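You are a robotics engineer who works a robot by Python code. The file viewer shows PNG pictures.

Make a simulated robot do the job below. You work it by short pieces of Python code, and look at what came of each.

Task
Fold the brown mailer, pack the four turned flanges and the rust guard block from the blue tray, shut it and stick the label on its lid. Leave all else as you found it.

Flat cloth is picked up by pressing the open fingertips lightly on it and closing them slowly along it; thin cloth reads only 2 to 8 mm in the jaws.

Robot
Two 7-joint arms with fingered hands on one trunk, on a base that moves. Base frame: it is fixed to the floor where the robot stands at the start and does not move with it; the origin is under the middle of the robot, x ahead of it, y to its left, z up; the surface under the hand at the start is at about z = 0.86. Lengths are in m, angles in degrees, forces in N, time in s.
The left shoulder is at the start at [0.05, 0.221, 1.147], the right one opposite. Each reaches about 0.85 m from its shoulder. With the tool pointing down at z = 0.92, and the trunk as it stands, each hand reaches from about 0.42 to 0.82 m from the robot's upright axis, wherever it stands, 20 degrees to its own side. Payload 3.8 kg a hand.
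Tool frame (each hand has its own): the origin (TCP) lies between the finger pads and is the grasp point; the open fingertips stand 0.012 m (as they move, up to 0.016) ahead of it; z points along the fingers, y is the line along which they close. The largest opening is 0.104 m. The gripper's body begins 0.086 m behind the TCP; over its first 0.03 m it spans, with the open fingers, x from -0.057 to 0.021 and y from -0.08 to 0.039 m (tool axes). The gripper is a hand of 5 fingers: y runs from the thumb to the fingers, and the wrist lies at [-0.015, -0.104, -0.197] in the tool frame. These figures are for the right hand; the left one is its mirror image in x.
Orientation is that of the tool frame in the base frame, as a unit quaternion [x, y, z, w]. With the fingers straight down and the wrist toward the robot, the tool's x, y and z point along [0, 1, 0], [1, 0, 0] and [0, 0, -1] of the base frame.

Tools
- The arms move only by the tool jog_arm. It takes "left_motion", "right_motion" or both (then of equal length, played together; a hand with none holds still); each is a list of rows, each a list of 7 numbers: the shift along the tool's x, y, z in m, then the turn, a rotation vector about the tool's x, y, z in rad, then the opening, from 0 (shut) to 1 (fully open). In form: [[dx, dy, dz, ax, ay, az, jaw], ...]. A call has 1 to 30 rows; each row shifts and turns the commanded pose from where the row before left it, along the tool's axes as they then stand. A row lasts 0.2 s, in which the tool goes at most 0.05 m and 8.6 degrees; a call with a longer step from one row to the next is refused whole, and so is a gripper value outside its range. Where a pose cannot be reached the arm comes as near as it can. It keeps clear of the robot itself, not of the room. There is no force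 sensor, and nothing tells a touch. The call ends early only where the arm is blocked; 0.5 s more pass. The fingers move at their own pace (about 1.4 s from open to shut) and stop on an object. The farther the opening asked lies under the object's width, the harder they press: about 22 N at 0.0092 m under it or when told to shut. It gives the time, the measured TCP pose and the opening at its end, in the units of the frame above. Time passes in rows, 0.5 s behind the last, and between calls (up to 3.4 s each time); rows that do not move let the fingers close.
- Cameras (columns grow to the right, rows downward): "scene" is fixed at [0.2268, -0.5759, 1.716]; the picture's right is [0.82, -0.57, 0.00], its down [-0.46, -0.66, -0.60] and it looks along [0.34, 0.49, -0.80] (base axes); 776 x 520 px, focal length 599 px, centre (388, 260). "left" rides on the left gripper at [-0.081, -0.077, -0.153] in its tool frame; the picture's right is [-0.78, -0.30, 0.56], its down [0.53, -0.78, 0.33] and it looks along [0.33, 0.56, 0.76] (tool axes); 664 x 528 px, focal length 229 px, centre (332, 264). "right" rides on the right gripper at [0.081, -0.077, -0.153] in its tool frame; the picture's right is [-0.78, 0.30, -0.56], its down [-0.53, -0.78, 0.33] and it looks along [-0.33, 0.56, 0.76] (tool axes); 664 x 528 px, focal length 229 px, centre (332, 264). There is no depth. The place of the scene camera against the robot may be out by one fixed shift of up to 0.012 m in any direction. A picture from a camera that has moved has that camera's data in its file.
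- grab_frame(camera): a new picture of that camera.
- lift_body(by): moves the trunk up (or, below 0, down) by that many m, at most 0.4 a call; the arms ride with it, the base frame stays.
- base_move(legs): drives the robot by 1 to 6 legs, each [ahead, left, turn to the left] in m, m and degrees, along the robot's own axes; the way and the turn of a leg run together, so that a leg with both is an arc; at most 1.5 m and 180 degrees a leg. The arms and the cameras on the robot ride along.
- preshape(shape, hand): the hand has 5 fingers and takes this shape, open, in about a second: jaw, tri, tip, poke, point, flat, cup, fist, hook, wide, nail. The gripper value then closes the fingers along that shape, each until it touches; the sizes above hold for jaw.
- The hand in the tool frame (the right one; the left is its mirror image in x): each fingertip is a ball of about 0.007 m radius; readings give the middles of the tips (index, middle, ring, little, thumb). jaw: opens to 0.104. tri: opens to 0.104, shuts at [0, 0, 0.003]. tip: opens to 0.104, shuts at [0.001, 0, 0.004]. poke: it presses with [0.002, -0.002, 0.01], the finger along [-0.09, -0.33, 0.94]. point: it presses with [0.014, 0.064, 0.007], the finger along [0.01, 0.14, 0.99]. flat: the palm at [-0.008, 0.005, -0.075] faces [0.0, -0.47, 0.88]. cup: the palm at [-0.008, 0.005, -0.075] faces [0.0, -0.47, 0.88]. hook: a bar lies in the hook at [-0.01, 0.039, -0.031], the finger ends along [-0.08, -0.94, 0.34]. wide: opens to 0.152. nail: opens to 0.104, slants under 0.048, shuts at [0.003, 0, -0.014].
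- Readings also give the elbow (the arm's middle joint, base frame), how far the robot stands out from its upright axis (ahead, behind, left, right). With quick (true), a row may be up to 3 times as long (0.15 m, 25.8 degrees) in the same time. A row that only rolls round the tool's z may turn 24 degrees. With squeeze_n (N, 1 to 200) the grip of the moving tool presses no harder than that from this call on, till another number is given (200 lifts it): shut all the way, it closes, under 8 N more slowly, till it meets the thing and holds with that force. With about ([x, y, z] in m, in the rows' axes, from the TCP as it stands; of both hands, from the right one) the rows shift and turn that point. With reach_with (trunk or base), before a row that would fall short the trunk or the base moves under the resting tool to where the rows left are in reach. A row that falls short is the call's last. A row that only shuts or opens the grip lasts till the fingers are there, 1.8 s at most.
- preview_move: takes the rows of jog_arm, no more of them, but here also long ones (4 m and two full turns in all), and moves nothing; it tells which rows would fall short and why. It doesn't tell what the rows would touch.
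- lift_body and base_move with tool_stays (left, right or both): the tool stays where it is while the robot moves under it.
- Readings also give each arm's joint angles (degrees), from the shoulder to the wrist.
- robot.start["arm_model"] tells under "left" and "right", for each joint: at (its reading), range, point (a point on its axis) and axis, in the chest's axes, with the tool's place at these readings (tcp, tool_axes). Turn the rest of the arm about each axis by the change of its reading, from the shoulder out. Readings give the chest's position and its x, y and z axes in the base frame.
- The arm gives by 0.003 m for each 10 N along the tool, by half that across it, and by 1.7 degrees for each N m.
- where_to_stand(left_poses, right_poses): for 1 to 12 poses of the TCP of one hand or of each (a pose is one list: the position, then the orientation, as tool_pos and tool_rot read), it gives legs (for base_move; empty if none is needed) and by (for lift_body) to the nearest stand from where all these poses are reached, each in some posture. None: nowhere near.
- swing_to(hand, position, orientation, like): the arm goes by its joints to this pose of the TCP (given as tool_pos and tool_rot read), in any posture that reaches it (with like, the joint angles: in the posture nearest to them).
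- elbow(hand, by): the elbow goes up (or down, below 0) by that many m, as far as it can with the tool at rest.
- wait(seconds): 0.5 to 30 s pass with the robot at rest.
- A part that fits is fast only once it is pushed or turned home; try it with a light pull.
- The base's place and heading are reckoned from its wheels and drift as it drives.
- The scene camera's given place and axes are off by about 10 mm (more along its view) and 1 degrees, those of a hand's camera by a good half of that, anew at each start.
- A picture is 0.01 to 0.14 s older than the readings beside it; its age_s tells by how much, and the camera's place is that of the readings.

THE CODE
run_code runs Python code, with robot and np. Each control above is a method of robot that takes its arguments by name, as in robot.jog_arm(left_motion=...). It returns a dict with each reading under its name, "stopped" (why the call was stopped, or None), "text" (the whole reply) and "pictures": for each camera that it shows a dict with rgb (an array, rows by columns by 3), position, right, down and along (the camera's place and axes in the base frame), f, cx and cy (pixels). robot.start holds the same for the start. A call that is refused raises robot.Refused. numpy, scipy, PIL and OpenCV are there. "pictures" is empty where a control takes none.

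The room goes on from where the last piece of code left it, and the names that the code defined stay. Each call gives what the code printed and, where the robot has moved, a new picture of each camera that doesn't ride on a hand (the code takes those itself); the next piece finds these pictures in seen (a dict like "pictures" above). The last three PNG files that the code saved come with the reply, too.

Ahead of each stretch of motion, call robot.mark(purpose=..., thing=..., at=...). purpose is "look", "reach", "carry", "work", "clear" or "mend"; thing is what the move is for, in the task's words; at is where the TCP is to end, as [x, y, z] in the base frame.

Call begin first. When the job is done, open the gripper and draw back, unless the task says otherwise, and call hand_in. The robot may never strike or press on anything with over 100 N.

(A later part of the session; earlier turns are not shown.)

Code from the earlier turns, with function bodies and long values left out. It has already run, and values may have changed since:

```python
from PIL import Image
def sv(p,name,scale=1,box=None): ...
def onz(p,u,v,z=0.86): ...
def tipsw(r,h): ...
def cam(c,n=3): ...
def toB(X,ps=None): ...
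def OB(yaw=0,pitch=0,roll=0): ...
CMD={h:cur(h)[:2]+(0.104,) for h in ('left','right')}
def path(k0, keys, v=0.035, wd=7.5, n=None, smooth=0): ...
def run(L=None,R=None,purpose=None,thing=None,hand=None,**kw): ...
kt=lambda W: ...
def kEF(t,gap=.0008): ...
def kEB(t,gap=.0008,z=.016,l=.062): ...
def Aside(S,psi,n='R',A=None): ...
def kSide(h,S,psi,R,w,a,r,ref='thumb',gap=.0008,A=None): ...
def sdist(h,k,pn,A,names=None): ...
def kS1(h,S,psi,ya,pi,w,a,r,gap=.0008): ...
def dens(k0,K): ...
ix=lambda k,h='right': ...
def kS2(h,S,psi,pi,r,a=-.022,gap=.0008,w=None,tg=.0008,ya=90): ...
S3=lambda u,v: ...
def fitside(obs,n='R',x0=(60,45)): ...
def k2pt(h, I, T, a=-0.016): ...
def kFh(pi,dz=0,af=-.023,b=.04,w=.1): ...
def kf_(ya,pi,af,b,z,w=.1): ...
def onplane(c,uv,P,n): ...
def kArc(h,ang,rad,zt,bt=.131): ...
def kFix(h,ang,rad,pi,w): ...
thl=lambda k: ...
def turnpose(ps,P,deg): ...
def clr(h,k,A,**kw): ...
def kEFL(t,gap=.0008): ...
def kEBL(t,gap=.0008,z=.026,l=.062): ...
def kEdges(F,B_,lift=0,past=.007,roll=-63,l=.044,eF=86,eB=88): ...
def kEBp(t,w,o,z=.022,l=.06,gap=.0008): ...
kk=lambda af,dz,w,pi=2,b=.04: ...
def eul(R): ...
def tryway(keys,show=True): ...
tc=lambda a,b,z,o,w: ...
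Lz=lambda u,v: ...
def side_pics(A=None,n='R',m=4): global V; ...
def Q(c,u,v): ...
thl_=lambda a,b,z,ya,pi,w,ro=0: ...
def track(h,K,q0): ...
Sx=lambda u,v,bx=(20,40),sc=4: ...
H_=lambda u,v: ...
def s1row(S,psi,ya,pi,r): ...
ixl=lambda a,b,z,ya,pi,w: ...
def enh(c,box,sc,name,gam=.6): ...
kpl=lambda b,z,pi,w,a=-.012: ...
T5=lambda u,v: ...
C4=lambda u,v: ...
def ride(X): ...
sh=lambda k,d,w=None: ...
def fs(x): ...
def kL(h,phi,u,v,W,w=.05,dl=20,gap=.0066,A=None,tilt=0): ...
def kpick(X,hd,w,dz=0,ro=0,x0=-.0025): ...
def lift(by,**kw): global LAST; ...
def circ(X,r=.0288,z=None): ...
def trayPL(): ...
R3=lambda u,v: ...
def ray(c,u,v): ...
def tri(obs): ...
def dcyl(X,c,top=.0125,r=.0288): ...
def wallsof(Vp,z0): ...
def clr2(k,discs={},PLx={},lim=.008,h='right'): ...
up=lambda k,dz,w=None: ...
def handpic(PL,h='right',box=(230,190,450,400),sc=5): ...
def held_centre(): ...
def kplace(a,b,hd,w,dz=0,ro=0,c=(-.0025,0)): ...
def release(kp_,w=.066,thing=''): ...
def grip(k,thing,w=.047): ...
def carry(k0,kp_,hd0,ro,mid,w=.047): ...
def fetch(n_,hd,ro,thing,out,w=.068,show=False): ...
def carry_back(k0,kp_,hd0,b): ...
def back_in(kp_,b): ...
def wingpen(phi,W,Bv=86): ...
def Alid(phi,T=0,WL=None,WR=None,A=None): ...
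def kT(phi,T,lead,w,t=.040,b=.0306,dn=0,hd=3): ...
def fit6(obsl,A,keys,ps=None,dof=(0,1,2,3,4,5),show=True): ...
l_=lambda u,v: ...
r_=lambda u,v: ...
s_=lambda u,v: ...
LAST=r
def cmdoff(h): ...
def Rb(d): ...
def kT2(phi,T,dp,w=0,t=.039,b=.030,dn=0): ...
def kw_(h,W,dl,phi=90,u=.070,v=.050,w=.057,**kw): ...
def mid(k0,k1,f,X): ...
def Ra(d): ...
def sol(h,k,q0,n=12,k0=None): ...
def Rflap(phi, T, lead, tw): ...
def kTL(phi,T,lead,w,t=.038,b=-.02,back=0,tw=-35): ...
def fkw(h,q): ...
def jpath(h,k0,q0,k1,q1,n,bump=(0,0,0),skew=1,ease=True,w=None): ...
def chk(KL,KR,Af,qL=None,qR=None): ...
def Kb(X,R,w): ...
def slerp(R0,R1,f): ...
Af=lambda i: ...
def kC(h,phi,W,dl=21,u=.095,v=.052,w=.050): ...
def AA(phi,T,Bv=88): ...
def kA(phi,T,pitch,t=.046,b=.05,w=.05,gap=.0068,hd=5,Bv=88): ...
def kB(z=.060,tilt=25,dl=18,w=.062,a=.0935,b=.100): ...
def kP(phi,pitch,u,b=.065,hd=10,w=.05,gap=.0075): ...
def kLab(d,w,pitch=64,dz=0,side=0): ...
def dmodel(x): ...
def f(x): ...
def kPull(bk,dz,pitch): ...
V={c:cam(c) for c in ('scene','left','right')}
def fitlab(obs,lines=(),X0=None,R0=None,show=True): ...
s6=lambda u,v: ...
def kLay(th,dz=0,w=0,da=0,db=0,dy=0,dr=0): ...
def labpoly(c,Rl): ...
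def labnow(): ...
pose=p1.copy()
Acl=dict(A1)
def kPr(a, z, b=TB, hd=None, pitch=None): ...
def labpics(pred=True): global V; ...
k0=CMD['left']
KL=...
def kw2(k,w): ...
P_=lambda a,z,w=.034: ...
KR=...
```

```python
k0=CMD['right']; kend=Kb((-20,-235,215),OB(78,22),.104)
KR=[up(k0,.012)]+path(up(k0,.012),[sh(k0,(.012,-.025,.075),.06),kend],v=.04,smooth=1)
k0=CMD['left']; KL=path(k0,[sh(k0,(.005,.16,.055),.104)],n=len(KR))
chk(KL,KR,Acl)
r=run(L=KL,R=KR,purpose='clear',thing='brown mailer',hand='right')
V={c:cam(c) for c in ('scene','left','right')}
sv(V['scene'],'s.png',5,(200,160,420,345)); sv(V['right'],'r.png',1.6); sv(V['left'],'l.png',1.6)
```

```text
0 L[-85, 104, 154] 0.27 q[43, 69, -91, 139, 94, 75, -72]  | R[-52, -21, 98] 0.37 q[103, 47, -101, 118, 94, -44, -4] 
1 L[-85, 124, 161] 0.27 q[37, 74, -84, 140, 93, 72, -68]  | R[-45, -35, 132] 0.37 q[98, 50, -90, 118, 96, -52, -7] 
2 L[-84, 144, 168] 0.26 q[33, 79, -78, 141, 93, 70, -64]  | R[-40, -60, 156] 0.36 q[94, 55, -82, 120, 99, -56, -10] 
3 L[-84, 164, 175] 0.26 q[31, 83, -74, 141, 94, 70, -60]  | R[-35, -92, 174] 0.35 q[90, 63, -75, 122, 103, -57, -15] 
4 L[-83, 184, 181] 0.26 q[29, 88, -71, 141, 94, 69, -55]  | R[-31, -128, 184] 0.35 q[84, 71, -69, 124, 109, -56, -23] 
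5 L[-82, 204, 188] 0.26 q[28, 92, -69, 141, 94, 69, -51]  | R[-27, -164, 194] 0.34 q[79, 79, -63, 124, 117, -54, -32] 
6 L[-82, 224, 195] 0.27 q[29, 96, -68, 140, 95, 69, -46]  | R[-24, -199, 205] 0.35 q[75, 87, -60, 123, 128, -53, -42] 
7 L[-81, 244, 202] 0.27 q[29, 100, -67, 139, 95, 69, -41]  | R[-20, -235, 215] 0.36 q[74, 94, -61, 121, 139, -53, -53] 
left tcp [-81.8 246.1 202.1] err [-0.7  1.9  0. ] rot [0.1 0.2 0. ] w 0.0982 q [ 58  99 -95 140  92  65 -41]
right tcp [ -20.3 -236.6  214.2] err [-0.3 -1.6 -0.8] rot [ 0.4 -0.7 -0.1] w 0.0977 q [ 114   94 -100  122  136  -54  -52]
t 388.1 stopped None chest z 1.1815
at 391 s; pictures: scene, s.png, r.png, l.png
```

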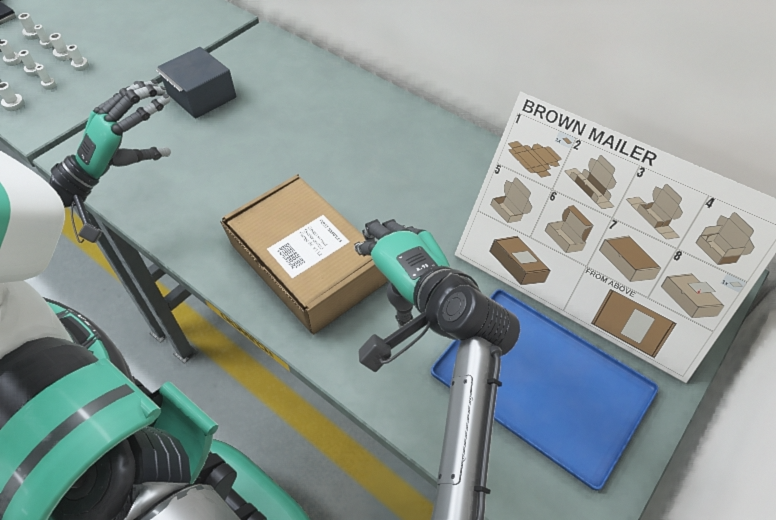

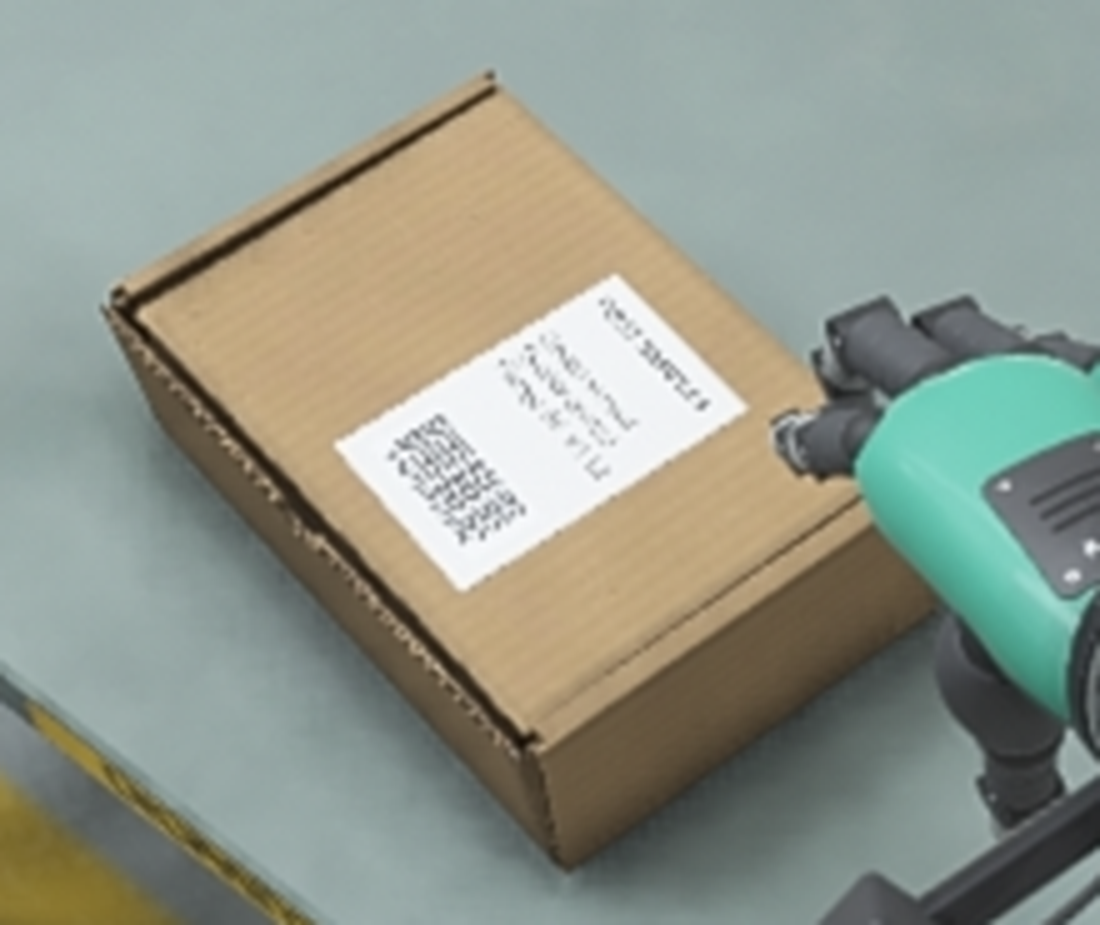

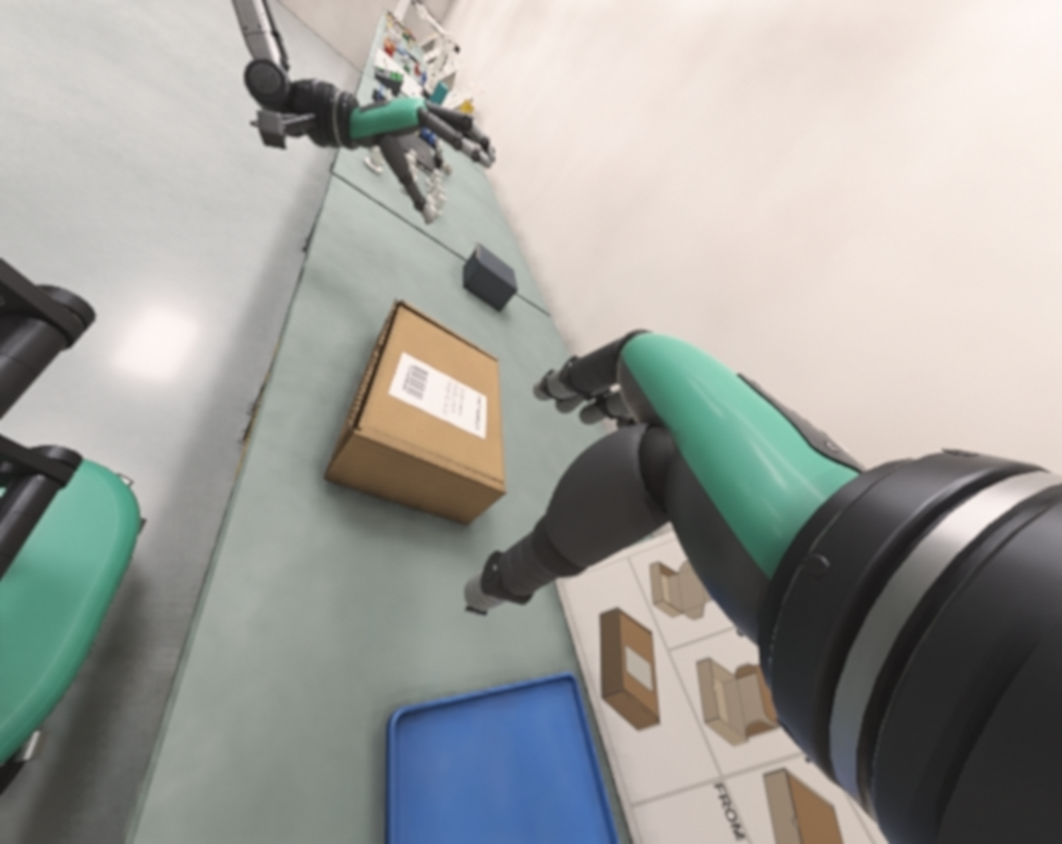

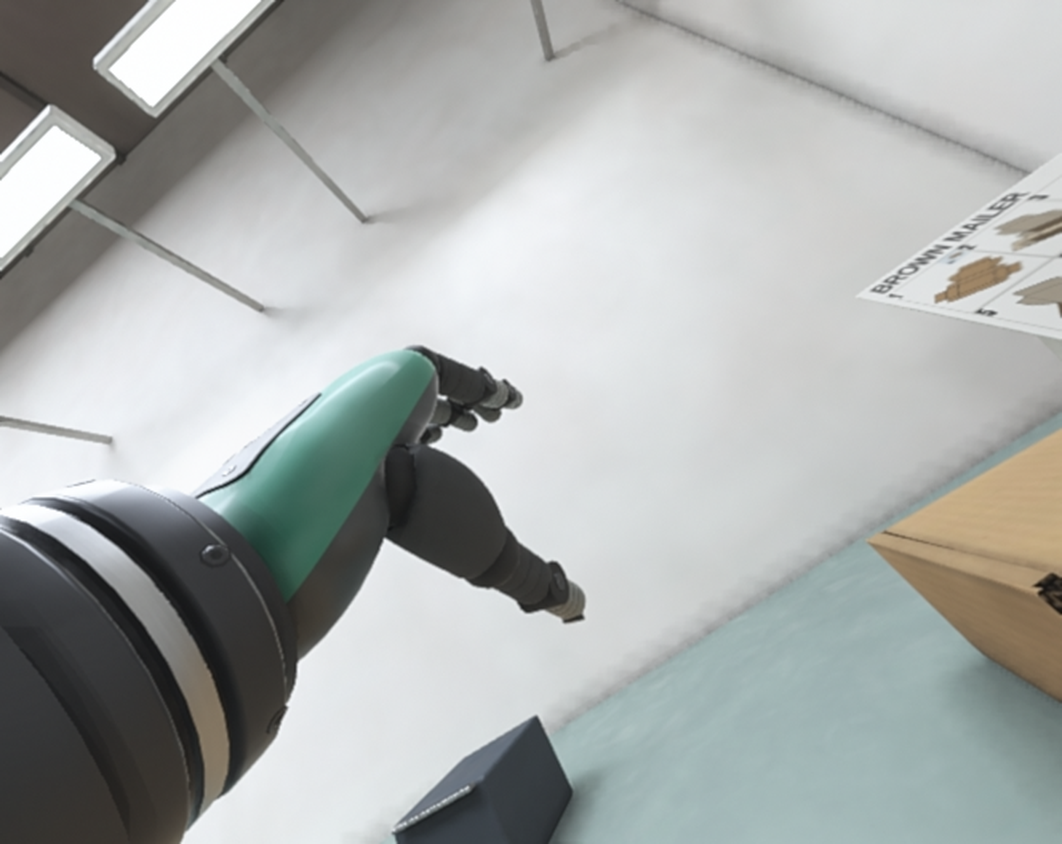

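```python
s5=lambda u,v:(200+(u+.5)/5,160+(v+.5)/5)
C=np.array([toB(onz(V['scene'],*s5(*uv),pose[2]+.0755)) for uv in ((617,274),(749,408),(462,593),(333,443))])*1000
E_=np.array([toB(onz(V['scene'],*s5(*uv),pose[2]+.077)) for uv in ((492,70),(113,288),(541,750))])*1000
print('label corners',C[:,:2].round(1).tolist(),'centre',C.mean(0)[:2].round(1),'yaw',np.degrees(np.arctan2(*(C[0]+C[1]-C[2]-C[3])[[1,0]])).round(1)); print('box corners',E_[:,:2].round(1).tolist())
a0=robot.start['pictures']['scene']['rgb']; a1=V['scene']['rgb']
Image.fromarray(np.vstack([a0,a1])).save('cmp.png')
```

```text
label corners [[55.3, 16.0], [52.7, -59.9], [-63.1, -58.8], [-60.0, 18.6]] centre [ -3.8 -21. ] yaw -0.9
box corners [[79.7, 123.1], [-79.6, 123.3], [-79.4, -123.5]]
at 391 s; pictures: cmp.png
```

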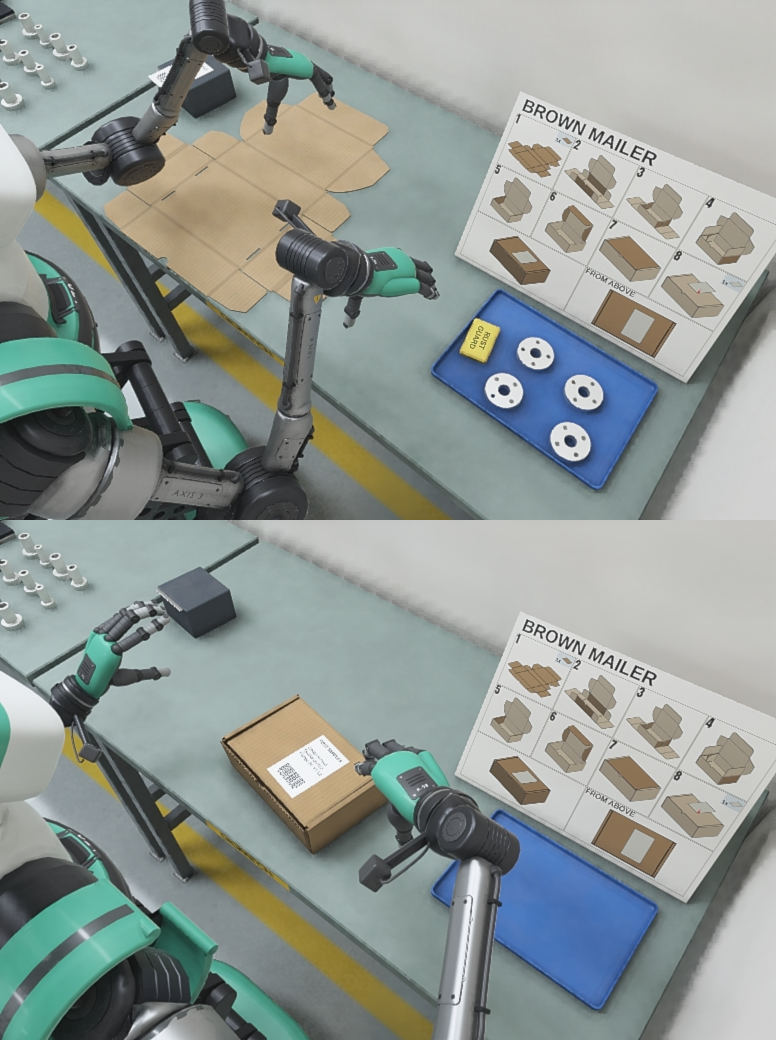

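Request:
hand_in()

```text
Handed in.
```

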